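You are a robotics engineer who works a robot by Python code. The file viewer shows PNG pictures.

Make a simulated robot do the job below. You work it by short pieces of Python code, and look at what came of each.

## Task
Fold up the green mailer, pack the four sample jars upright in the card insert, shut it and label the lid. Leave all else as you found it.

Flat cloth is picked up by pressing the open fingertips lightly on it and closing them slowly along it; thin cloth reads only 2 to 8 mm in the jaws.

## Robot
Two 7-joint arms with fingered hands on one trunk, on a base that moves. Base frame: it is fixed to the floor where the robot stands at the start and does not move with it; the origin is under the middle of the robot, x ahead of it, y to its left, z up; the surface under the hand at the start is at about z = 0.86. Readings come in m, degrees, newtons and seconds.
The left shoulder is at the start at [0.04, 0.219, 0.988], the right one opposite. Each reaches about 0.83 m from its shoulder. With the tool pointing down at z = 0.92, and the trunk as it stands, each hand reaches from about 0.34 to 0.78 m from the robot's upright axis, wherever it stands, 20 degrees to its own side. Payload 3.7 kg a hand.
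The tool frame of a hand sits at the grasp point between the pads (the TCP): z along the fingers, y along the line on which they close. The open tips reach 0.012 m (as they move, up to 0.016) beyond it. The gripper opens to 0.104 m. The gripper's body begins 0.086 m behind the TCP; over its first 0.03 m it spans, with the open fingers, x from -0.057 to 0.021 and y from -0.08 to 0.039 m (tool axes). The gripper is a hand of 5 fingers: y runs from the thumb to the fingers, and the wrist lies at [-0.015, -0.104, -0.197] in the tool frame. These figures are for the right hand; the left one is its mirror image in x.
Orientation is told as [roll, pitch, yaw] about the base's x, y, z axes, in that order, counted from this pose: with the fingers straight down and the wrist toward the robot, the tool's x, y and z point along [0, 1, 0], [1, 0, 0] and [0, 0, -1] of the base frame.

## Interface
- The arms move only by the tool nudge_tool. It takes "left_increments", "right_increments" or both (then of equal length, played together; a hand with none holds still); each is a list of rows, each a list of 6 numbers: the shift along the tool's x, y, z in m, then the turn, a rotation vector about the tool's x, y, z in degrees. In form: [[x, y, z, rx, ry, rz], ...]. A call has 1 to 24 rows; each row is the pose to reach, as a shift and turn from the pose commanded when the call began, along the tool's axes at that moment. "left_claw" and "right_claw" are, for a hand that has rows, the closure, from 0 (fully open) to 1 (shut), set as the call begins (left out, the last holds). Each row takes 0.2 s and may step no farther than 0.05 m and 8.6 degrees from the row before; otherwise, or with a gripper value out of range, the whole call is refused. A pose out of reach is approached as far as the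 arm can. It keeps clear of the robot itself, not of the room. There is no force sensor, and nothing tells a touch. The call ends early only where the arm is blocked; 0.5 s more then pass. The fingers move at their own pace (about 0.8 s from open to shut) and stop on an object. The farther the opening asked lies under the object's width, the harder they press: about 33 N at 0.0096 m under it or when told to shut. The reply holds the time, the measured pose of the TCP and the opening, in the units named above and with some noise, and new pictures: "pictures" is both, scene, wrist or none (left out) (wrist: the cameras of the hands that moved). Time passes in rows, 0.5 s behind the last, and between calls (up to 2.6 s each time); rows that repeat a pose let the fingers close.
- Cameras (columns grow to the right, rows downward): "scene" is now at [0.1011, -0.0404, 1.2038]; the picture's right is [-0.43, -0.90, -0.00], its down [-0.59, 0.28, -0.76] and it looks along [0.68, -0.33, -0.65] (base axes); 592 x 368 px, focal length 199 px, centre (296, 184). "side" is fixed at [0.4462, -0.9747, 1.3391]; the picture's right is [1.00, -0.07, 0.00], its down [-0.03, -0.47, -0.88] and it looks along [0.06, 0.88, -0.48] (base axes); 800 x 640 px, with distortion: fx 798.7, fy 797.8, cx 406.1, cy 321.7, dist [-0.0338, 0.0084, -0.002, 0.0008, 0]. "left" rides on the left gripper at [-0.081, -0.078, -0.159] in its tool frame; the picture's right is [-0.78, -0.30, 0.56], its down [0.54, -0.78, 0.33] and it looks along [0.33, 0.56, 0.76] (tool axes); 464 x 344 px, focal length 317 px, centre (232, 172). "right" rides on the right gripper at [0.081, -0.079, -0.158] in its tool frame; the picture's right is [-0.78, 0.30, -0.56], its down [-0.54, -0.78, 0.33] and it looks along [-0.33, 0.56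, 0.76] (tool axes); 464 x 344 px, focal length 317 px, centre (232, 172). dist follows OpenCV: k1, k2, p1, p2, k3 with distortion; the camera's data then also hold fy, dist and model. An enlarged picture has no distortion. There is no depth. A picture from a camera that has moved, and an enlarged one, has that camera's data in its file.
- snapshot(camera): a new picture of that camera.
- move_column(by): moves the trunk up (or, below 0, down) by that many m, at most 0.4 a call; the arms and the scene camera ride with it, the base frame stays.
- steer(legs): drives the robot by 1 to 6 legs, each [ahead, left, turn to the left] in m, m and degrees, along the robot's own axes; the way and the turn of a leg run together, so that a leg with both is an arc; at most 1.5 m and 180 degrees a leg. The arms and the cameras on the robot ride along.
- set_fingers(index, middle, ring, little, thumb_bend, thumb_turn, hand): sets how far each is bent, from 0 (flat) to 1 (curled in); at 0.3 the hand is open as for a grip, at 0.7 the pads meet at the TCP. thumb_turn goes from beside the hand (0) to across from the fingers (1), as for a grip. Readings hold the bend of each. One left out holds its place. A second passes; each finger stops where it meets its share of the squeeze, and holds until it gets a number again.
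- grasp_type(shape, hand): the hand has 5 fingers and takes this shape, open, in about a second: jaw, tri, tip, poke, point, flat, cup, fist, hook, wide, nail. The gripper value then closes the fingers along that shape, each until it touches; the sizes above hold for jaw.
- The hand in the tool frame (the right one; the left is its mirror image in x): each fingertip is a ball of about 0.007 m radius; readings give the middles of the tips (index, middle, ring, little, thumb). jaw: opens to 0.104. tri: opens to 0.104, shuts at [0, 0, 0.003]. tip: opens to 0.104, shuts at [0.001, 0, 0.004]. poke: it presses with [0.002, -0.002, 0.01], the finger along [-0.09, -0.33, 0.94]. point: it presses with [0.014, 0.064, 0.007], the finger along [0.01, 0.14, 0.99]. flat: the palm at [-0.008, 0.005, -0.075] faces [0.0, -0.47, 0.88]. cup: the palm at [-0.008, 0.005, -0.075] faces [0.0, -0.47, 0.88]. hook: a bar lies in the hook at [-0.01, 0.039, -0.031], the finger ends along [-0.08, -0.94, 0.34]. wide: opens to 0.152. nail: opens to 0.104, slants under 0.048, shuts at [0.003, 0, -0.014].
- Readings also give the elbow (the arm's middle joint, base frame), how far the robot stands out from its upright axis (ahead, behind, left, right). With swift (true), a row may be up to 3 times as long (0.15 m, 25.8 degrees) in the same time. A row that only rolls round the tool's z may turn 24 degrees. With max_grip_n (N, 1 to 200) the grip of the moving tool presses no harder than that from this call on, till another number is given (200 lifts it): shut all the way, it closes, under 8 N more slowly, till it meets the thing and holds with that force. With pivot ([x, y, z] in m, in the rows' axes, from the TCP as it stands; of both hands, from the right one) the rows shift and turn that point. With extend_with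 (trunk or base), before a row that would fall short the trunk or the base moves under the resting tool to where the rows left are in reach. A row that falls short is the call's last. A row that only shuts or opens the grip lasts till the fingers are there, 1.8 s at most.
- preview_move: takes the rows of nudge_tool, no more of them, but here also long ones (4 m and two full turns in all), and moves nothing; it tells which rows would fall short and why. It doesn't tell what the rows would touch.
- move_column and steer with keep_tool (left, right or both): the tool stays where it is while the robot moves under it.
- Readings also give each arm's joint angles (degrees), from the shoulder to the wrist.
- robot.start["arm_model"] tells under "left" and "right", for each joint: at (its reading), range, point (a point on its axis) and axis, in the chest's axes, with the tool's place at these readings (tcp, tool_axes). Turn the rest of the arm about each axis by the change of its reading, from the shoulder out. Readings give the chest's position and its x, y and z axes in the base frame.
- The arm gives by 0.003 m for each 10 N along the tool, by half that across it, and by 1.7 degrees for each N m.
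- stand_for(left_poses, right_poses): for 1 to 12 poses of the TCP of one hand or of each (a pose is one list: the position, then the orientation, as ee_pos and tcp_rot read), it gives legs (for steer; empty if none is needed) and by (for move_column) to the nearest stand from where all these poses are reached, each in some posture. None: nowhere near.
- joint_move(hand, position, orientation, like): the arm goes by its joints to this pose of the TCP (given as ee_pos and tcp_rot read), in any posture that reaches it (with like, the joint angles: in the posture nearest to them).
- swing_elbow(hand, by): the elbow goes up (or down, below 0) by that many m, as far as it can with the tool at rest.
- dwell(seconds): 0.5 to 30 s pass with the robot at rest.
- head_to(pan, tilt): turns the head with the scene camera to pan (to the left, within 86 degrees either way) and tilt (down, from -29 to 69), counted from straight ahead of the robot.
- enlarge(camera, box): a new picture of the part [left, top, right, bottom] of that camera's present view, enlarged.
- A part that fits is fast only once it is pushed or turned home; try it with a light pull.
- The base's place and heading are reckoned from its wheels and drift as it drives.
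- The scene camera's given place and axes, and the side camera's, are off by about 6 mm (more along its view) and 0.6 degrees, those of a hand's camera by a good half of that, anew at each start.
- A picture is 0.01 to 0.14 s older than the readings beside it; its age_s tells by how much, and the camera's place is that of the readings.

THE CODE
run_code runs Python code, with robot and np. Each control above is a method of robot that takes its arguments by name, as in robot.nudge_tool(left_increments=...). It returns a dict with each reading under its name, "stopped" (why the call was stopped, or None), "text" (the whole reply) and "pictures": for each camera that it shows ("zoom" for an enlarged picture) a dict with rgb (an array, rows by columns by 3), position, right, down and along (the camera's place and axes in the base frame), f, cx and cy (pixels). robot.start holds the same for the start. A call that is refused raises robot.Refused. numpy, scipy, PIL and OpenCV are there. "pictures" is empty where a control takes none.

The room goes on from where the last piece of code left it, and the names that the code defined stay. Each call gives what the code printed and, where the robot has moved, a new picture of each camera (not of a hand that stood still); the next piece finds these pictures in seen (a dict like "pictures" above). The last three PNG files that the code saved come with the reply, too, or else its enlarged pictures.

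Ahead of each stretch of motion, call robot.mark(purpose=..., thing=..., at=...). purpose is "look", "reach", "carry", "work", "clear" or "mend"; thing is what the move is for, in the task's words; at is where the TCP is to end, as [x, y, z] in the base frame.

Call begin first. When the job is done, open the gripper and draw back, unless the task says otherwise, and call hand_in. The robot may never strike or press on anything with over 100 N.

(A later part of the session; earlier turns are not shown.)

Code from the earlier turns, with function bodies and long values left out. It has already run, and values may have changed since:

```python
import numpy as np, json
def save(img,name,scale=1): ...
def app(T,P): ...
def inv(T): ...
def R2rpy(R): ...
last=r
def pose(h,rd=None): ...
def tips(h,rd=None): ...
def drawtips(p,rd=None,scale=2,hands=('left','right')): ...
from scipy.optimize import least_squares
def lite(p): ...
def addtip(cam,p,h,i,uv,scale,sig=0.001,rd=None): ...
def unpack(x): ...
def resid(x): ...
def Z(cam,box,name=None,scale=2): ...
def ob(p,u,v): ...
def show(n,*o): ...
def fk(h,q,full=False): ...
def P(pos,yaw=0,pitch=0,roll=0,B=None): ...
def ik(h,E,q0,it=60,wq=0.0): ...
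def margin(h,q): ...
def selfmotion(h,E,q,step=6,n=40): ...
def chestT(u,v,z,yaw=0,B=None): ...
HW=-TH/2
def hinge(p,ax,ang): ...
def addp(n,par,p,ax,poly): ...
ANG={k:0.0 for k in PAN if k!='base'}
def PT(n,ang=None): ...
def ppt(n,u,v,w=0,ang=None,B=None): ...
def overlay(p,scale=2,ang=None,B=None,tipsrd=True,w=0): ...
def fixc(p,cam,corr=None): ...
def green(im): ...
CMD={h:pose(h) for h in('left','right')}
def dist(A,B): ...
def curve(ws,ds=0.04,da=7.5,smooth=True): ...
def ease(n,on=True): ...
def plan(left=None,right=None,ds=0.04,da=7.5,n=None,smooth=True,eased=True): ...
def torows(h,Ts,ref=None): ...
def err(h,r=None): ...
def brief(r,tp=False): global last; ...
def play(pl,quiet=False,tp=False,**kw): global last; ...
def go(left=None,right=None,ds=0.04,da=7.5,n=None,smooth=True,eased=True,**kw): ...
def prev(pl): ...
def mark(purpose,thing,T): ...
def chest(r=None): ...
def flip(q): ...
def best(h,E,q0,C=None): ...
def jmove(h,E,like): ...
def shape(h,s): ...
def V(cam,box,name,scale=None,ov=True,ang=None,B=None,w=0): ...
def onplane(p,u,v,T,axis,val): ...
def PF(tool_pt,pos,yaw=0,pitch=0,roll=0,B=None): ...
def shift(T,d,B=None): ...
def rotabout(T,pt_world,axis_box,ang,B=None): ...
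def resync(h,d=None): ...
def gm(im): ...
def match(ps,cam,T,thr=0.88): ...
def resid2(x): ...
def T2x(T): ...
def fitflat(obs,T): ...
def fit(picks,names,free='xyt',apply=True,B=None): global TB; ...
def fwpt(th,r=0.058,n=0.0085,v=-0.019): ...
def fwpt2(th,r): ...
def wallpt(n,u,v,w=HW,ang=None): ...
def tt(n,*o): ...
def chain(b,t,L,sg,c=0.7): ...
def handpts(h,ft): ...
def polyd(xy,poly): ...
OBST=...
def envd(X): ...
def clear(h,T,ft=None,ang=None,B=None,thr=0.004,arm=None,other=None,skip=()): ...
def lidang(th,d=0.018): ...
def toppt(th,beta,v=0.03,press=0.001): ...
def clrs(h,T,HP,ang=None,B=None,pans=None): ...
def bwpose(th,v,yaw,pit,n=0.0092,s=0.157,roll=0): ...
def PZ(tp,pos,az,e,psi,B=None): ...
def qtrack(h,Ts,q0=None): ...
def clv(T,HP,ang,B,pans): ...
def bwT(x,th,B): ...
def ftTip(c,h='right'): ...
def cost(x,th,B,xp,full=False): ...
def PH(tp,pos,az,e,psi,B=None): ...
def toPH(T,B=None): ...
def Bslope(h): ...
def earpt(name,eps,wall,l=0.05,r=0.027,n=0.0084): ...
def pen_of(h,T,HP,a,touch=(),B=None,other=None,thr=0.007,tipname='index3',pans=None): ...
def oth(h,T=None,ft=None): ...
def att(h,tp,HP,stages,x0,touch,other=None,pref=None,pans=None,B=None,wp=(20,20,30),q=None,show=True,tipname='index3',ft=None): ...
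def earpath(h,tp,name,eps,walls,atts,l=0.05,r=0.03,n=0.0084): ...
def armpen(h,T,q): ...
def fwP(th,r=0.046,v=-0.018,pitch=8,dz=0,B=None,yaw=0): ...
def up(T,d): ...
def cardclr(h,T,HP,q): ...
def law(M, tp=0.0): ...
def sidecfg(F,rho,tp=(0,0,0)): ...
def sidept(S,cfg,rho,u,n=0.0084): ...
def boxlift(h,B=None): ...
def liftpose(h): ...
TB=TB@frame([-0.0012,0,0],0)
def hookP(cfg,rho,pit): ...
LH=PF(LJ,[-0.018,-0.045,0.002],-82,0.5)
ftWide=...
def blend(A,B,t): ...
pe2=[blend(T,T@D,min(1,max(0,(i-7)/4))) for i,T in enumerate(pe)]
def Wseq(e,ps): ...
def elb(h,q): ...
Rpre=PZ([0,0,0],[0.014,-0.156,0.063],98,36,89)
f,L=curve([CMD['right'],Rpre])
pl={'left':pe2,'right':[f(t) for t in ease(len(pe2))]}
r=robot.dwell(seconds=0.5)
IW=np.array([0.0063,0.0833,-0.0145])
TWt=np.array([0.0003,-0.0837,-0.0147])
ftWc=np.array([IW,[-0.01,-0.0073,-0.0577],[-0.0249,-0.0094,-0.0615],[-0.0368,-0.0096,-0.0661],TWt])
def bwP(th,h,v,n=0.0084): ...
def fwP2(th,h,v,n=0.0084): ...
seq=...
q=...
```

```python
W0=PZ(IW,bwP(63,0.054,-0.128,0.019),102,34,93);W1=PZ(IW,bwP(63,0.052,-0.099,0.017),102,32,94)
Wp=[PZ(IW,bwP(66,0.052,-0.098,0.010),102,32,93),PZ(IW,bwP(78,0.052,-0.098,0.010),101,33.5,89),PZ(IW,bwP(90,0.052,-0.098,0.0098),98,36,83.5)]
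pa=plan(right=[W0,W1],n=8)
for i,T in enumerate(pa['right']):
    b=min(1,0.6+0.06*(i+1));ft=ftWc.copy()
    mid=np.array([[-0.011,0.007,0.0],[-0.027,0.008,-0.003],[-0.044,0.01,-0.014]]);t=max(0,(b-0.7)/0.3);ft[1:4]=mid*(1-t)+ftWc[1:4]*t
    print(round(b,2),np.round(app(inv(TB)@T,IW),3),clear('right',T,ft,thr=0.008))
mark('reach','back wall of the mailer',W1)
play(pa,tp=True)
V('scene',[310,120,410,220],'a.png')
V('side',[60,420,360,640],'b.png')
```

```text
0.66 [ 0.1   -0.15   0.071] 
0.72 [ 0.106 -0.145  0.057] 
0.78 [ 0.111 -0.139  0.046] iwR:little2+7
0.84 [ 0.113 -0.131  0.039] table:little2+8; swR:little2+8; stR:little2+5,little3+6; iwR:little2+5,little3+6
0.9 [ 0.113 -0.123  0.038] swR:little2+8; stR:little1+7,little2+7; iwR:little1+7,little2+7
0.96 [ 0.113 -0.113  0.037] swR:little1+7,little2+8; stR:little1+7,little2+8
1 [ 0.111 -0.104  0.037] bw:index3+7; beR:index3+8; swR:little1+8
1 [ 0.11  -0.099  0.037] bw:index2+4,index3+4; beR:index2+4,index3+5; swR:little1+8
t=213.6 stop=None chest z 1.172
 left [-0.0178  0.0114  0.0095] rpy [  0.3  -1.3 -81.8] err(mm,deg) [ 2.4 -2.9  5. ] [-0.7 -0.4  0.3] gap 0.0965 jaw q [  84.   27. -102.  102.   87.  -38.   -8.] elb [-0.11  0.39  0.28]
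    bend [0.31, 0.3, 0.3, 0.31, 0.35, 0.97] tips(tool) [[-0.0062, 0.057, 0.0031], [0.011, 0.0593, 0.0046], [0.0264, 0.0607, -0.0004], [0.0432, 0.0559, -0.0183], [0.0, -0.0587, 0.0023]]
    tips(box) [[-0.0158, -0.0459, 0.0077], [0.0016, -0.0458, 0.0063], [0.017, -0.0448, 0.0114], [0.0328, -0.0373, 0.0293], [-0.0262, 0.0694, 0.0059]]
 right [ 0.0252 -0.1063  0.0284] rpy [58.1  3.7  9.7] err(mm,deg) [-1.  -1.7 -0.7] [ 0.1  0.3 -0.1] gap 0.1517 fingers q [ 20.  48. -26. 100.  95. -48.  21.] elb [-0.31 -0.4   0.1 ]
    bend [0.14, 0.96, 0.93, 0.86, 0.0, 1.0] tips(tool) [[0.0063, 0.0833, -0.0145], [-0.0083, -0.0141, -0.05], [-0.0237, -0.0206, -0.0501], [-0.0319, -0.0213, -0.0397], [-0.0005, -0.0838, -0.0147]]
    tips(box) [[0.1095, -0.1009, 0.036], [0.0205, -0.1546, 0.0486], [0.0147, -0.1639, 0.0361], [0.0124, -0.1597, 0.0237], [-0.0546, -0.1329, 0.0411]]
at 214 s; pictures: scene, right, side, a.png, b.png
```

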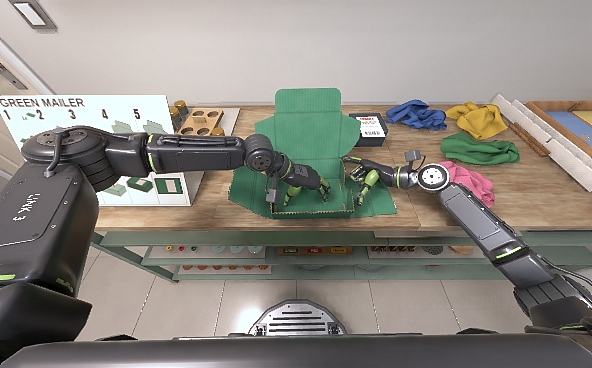

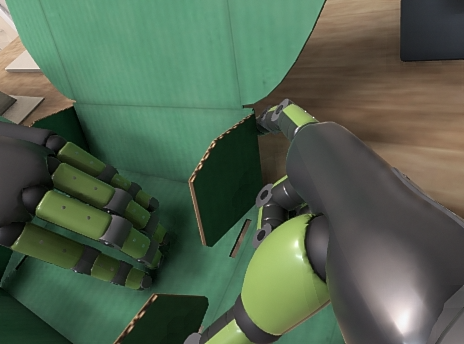

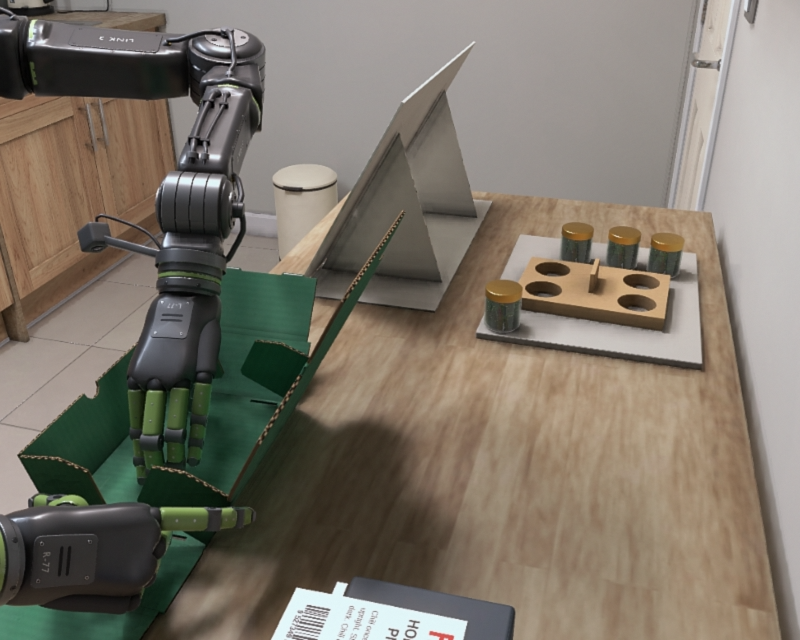

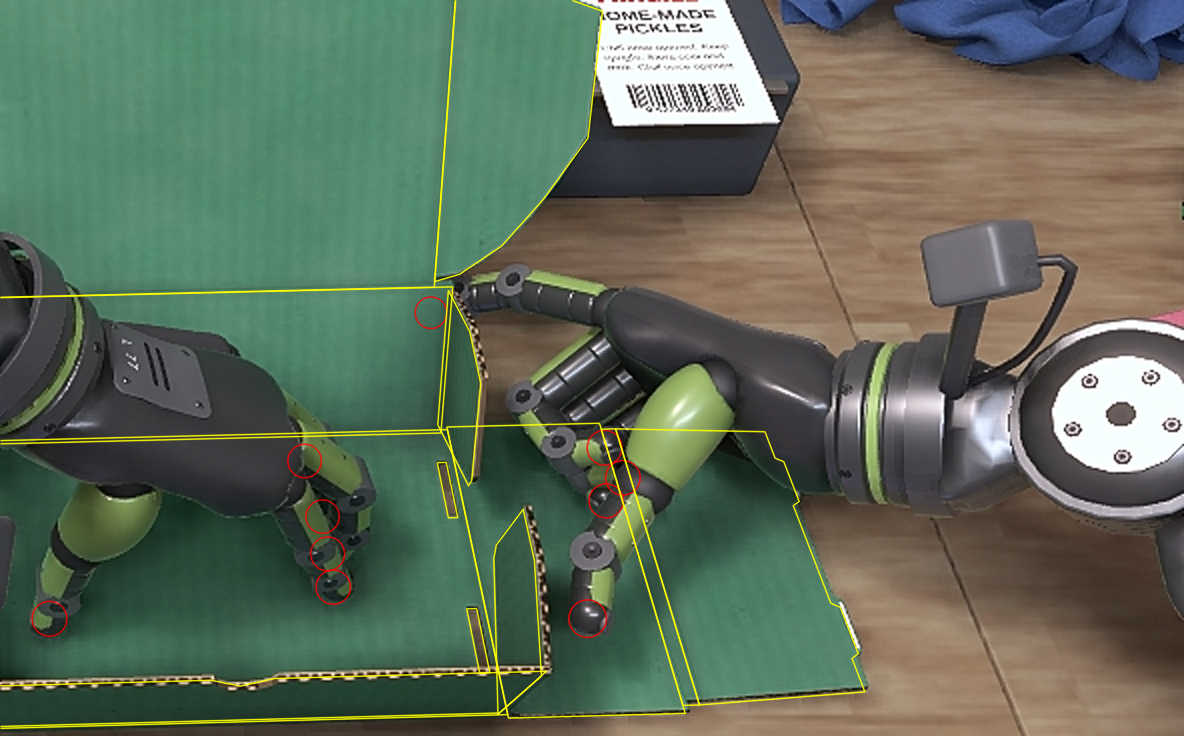

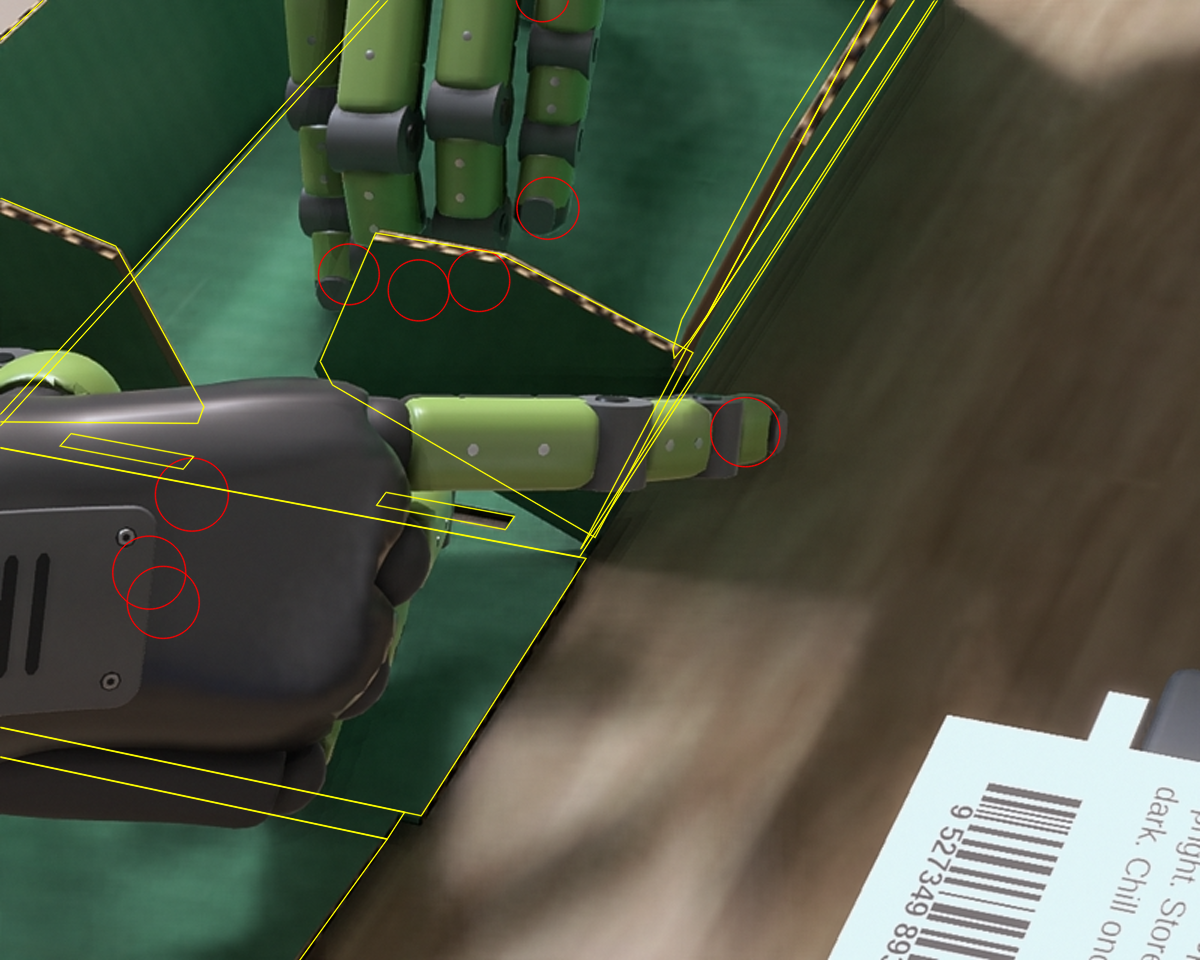

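```python
Wp=[shift(T,[0.0005,0.001,0.0007]) for T in Wp]
mark('work','back wall of the mailer',Wp[-1])
go(right=Wp,n=6,tp=True)
ANG['bw']=90
V('scene',[230,110,440,250],'a.png')
V('side',[0,250,480,640],'b.png')
```

```text
t=216.3 stop=None chest z 1.172
 left [-0.0177  0.0111  0.0093] rpy [  0.3  -1.2 -81.7] err(mm,deg) [ 2.5 -3.1  4.8] [-0.7 -0.4  0.4] gap 0.0929 jaw q [  85.   27. -102.  102.   87.  -38.   -8.] elb [-0.11  0.39  0.28]
    bend [0.31, 0.3, 0.3, 0.31, 0.38, 0.97] tips(tool) [[-0.0062, 0.057, 0.0031], [0.0109, 0.0583, 0.0027], [0.0264, 0.0607, -0.0004], [0.0432, 0.0559, -0.0183], [-0.0005, -0.0566, 0.0018]]
    tips(box) [[-0.0156, -0.0462, 0.0074], [0.0015, -0.045, 0.0079], [0.0172, -0.0451, 0.0111], [0.033, -0.0375, 0.029], [-0.0264, 0.067, 0.0063]]
 right [ 0.0013 -0.1068  0.0303] rpy [54.3 -5.  11.5] err(mm,deg) [ 0.9 -0.9  0.2] [ 0.4  0.3 -0.2] gap 0.1523 fingers q [ 12.  50. -22. 107.  95. -42.  14.] elb [-0.35 -0.41  0.11]
    bend [0.13, 1.0, 1.0, 0.98, 0.0, 1.0] tips(tool) [[0.0059, 0.0829, -0.0151], [-0.0094, -0.0073, -0.0579], [-0.0246, -0.0088, -0.063], [-0.0346, -0.0128, -0.0635], [-0.0005, -0.0838, -0.0147]]
    tips(box) [[0.0828, -0.0991, 0.0511], [0.0025, -0.1602, 0.0557], [0.0044, -0.173, 0.0462], [0.0024, -0.1798, 0.0381], [-0.0787, -0.1356, 0.0311]]
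at 217 s; pictures: scene, right, side, a.png, b.png
```

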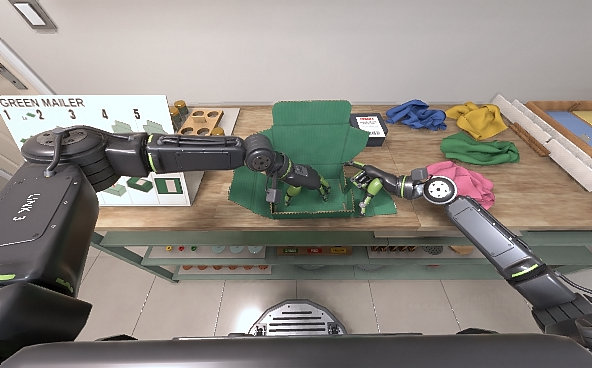

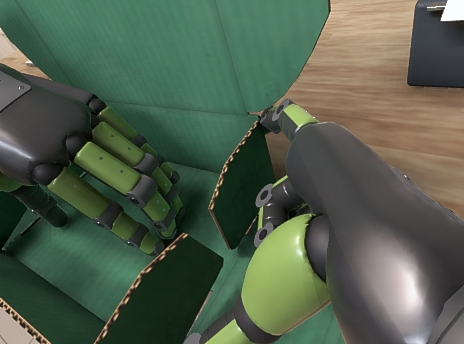

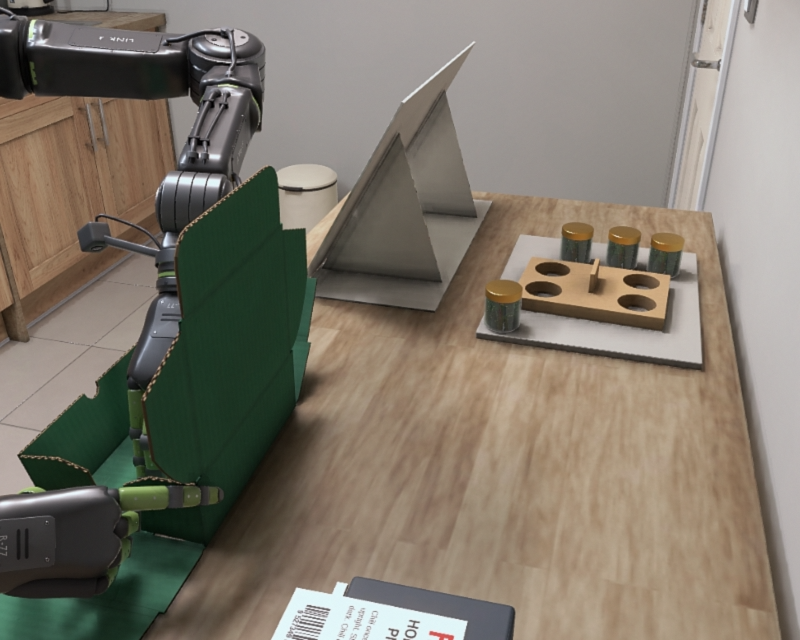

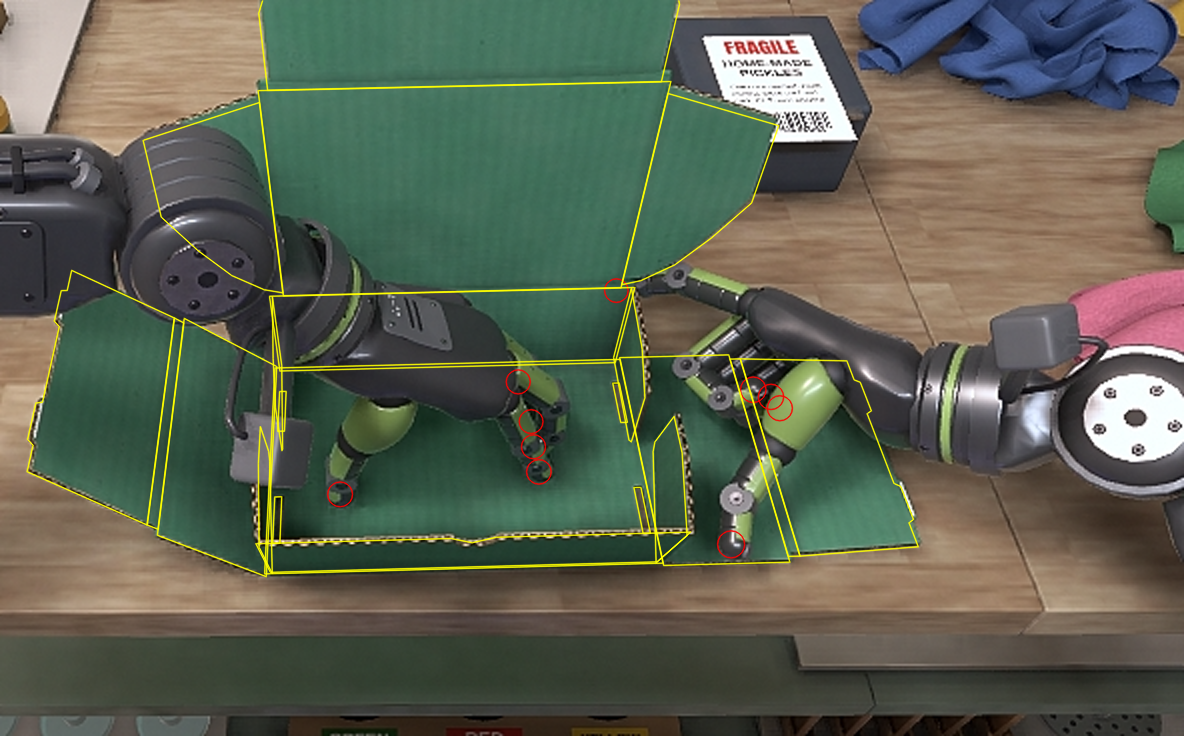

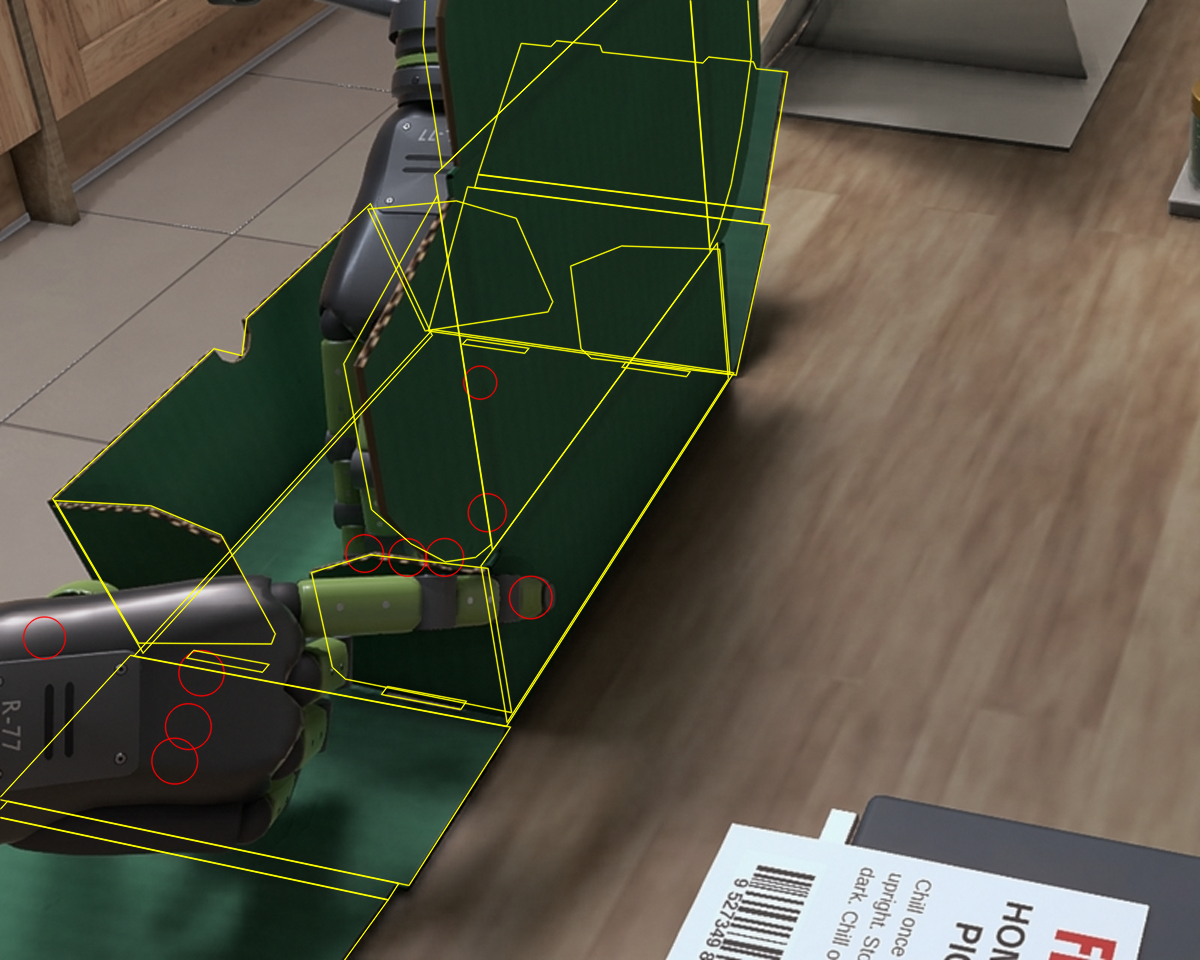

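```python
ANG['bw']=88.3
IW=np.array([0.0061,0.0831,-0.0148]);TWt=np.array([-0.0003,-0.0838,-0.0147]);ftWc[0]=IW;ftWc[4]=TWt
def PW(pi,tv,tw,e):
    s=least_squares(lambda x:(app(inv(TB)@PZ(IW,pi,x[0],e,x[1]),TWt)[1:]-[tv,tw])*1000,[90,88]);return PZ(IW,pi,s.x[0],e,s.x[1])
print(app(inv(TB)@CMD['right'],[IW,TWt]))
seq=[(PW([0.0785,-0.098,0.0495],-0.122,0.021,39),{'bw':92}),(PW([0.0772,-0.098,0.049],-0.110,0.018,40),{'bw':93}),(PW([0.0772,-0.098,0.049],-0.0985,0.019,39),{'bw':93,'fw':78}),(PW([0.0815,-0.098,0.050],-0.0975,0.030,35),{'bw':89,'fw':84}),(PW([0.0822,-0.098,0.0505],-0.0975,0.047,32),{'bw':88,'fw':87})]
q=np.array(last['right_joint angles'])
for T,a in seq:
    q,e=ik('right',inv(chest())@T,q)
    print(np.round(app(inv(TB)@T,[IW,TWt,[-0.015,-0.104,-0.197]]),4).tolist(),np.round(q),clear('right',T,ftWc,a,thr=0.008,arm=q,other=('left',pose('left'),None)))
print(OBST)
V('right',[0,60,464,344],'a.png')
```

```text
[[ 0.0819 -0.0974  0.0513]
 [-0.0796 -0.135   0.0308]]
[[0.0785, -0.098, 0.0495], [-0.0843, -0.122, 0.021], [-0.1005, -0.2752, 0.1216]] [  9.  52. -24. 112.  82. -34.  23.] bw:index2-1,index3-2; beR:index2-2,index3-2; lfR:index1+6,index2+5,index3+6
[[0.0772, -0.098, 0.049], [-0.0865, -0.11, 0.018], [-0.1161, -0.2596, 0.121]] [  6.  51. -24. 116.  68. -32.  35.] fw:thumb3+1; bw:index2-2,index3-4; lid:index2+8,index3+8; feR:thumb3+1; beR:index2-3,index3-3; lfR:index1+7,index2+4,index3+6
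[[0.0772, -0.098, 0.049], [-0.0871, -0.0985, 0.019], [-0.126, -0.2477, 0.1195]] [  4.  48. -21. 119.  58. -33.  44.] fw:thumb3+1; bw:index2-2,index3-4; lid:index2+8,index3+8; feR:middle2+5,middle3+6,thumb3+4; beR:index2-4,index3-4,middle1+7,middle2+8; lfR:index2+4,index3+6
[[0.0815, -0.098, 0.05], [-0.0843, -0.0975, 0.03], [-0.1165, -0.2543, 0.1208]] [  6.  49. -22. 117.  66. -33.  43.] fw:thumb3-0; bw:index2-1,index3-3; lid:index3+8; feR:middle2+5,middle3+6,thumb3+3; beR:index2-3,index3-3,middle1+7,middle2+8; lfR:index2+5,index3+6
[[0.0822, -0.098, 0.0505], [-0.0848, -0.0975, 0.047], [-0.1077, -0.2594, 0.1314]] [  8.  50. -22. 116.  71. -36.  46.] fw:thumb3+1; bw:index2-1,index3-3; lid:index3+7; feR:middle2+5,middle3+6,thumb3+4; beR:index2-2,index3-2,middle1+6,middle2+7; lfR:index1+8,index2+5,index3+6
{'disp': ([0.171, -0.34, -0.01], [0.281, -0.22, 0.072]), 'label': ([0.134, -0.317, 0.069], [0.252, -0.238, 0.074]), 'tray': ([0.17, 0.247, -0.01], [0.44, 0.53, 0.005]), 'table': ([-0.15, -1.5, -0.05], [0.47, 0.9, -0.003]), 'wall': ([0.47, -2, -1], [0.6, 2, 2])}
at 219 s; pictures: a.png
```

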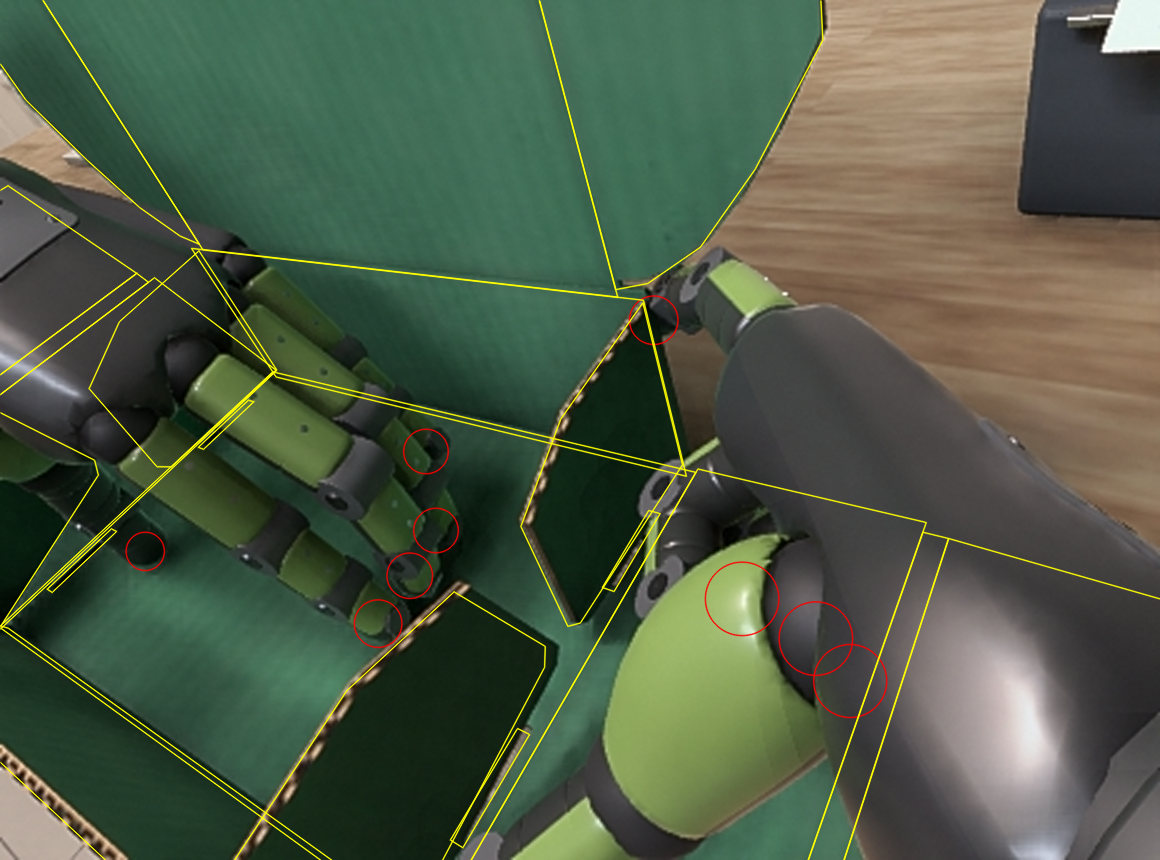

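```python
mark('work','front wall of the mailer',seq[-1][0])
go(right=[s[0] for s in seq[:3]],n=6,tp=True)
ANG['bw']=93
V('scene',[230,110,440,250],'a.png')
V('side',[0,250,480,640],'b.png')
```

```text
t=220.8 stop=None chest z 1.172
 left [-0.0183  0.0105  0.0094] rpy [  0.3  -1.3 -81.7] err(mm,deg) [ 2.  -3.7  4.9] [-0.7 -0.4  0.4] gap 0.0977 jaw q [  85.   27. -102.  102.   87.  -38.   -8.] elb [-0.11  0.39  0.28]
    bend [0.31, 0.3, 0.3, 0.31, 0.34, 0.98] tips(tool) [[-0.0062, 0.057, 0.0031], [0.011, 0.0584, 0.0037], [0.0264, 0.0607, -0.0004], [0.0432, 0.0559, -0.0183], [0.0001, -0.058, 0.0022]]
    tips(box) [[-0.0161, -0.0468, 0.0076], [0.0011, -0.0457, 0.0071], [0.0167, -0.0457, 0.0113], [0.0324, -0.0381, 0.0292], [-0.0266, 0.0679, 0.0059]]
 right [-0.0012 -0.0895  0.0226] rpy [50.7 -8.7 -1. ] err(mm,deg) [ 1.5 -0.8  0. ] [ 0.2 -0.1  0.3] gap 0.1531 fingers q [  4.  48. -21. 119.  59. -33.  44.] elb [-0.38 -0.4   0.1 ]
    bend [0.13, 1.0, 1.0, 1.0, 0.0, 1.0] tips(tool) [[0.0068, 0.0831, -0.0167], [-0.0094, -0.0073, -0.0579], [-0.0246, -0.0088, -0.063], [-0.0366, -0.0097, -0.0665], [-0.0008, -0.085, -0.0161]]
    tips(box) [[0.0784, -0.0995, 0.0508], [-0.0137, -0.1401, 0.0506], [-0.0141, -0.1537, 0.0419], [-0.0141, -0.164, 0.0348], [-0.0869, -0.1011, 0.0192]]
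at 222 s; pictures: scene, right, side, a.png, b.png
```

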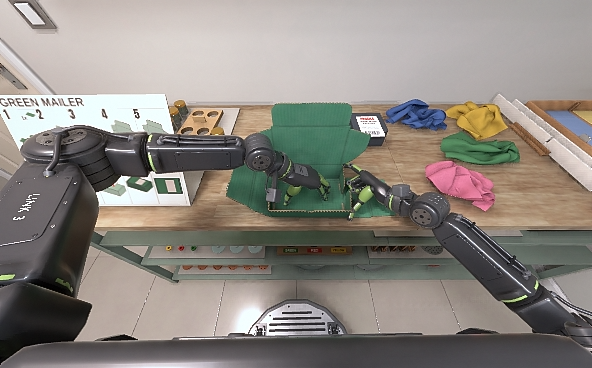

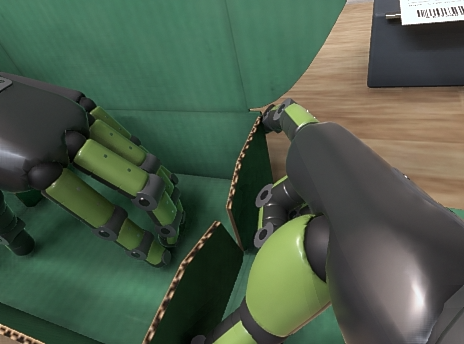

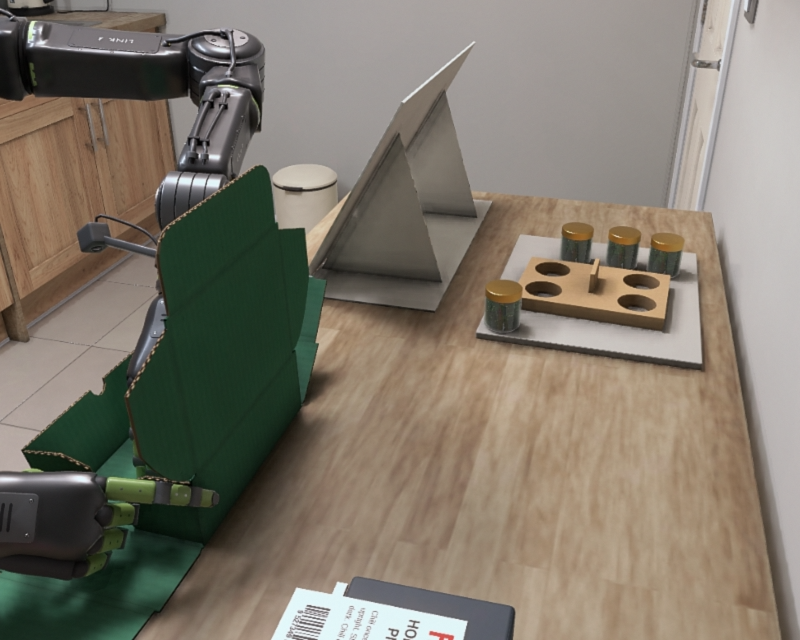

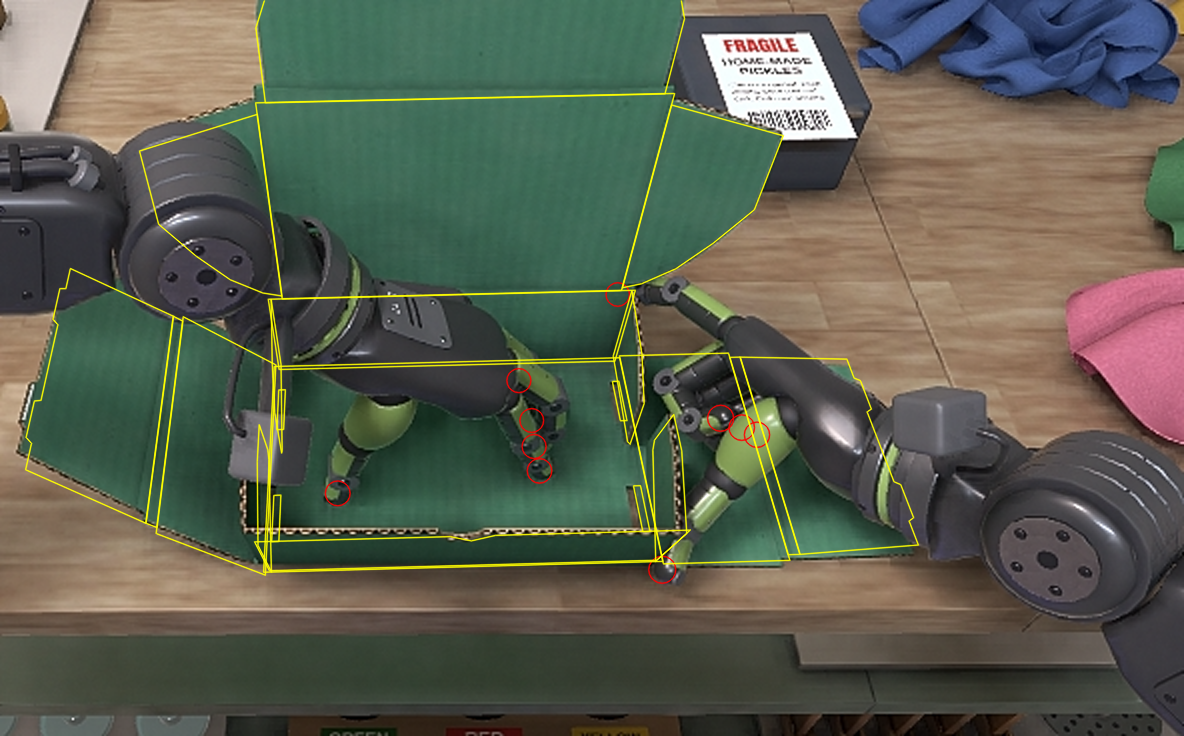

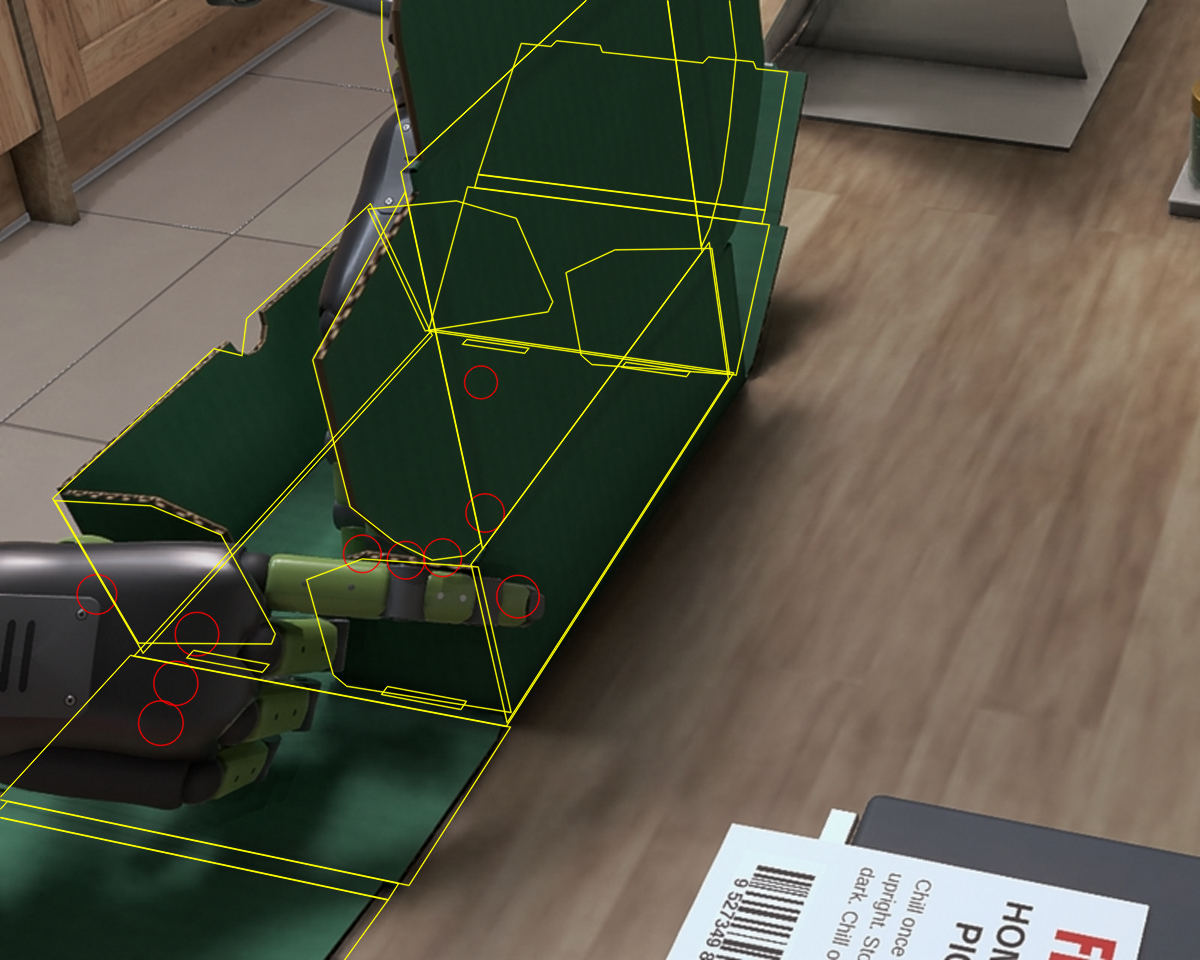

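```python
pa=V('scene',[255,175,375,235],'a.png',ov='t')
pb=V('side',[0,330,330,590],'b.png',ov='t')
pc=V('right',[100,60,400,344],'c.png',ov='t')
```

```text
at 225 s; pictures: a.png, b.png, c.png
```

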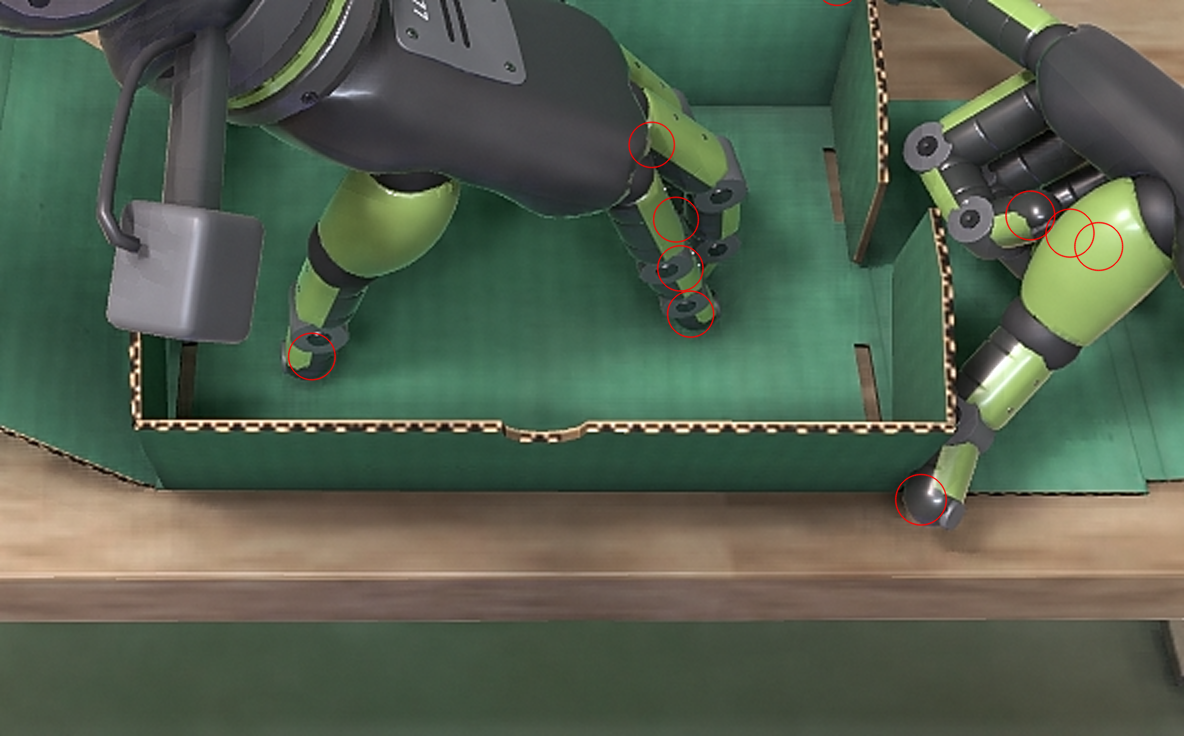

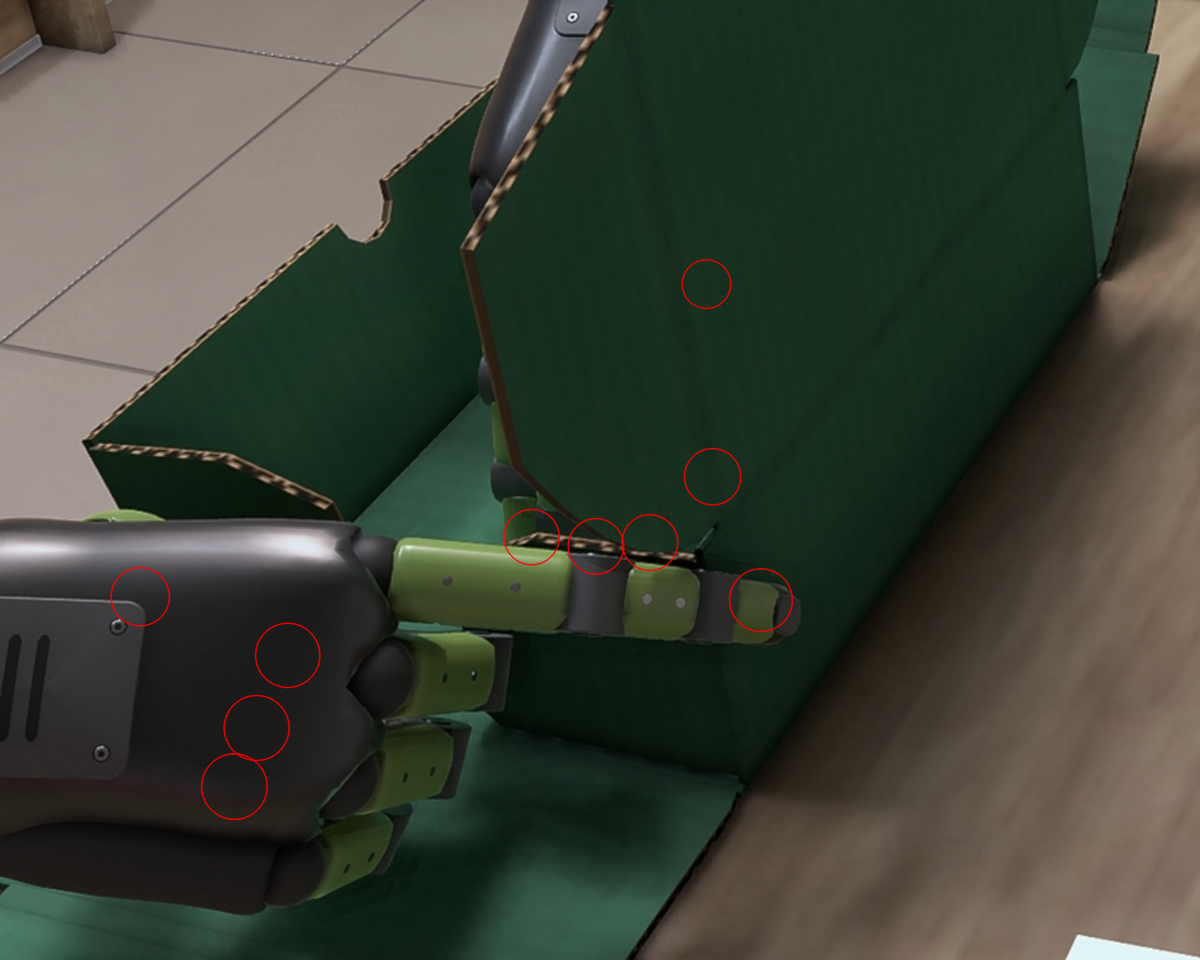

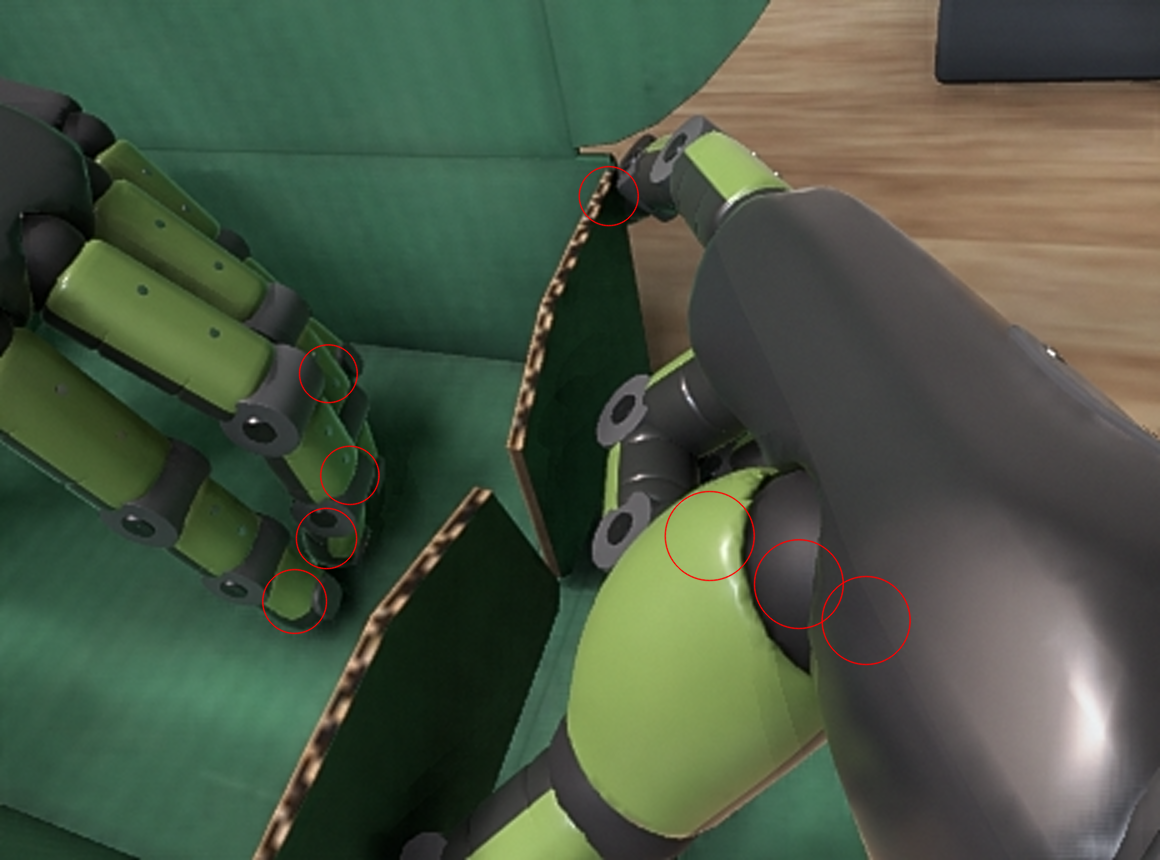

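```python
picks=[(pa,136,426,'fw',-0.1397,0.1055,HW),(pa,954,429,'fw',-0.1397,-0.1055,HW),(pa,863,345,'base',-0.023,-0.1025,0),(pa,829,149,'base',0.053,-0.1025,0),(pa,1147,492,'swR',-0.0732,-0.1768,0),(pa,155,488,'swL',-0.0732,0.1081,HW),
(pb,87,441,'fw',-0.1397,-0.1051,HW),(pb,335,226,'fw',-0.1397,-0.011,HW),(pb,467,250,'lfR',0.2022,-0.1561,HW),(pb,740,793,'swR',0.0732,-0.1081,0),(pb,1157,55,'swL',0.0732,0.1768,HW),(pb,1075,80,'bw',0.1399,0.1051,HW)]
fit(picks,['fw','bw','swL'])
print(np.round(app(inv(TB),tips('right')[[0,4]]),4),app(inv(TB)@CMD['right'],[IW,TWt]))
save(overlay(pa,2),'a.png');save(overlay(pb,1.5),'b.png')
```

```text
base {'x': np.float64(0.0031), 'y': np.float64(0.0022), 't': np.float64(-2.2319)} in TW [-0.0543 -0.0472 -1.4749] {'fw': 74.5, 'bw': 96.5, 'swL': 45.7} res mm [-0.7 -0.6 -0.3  0.2  0.  -0.2  1.2 -0.3 -0.5  0.5  0.4  0.2 -0.1 -0.4 -0.4 -0.5  0.5 41.2  0.8 -0.   0.1 -0.2 -5.1  0.2]
[[ 0.0792 -0.0987  0.0508]
 [-0.0859 -0.1067  0.0192]] [[ 0.078  -0.0973  0.049 ]
 [-0.0862 -0.1042  0.019 ]]
at 225 s; pictures: a.png, b.png
```

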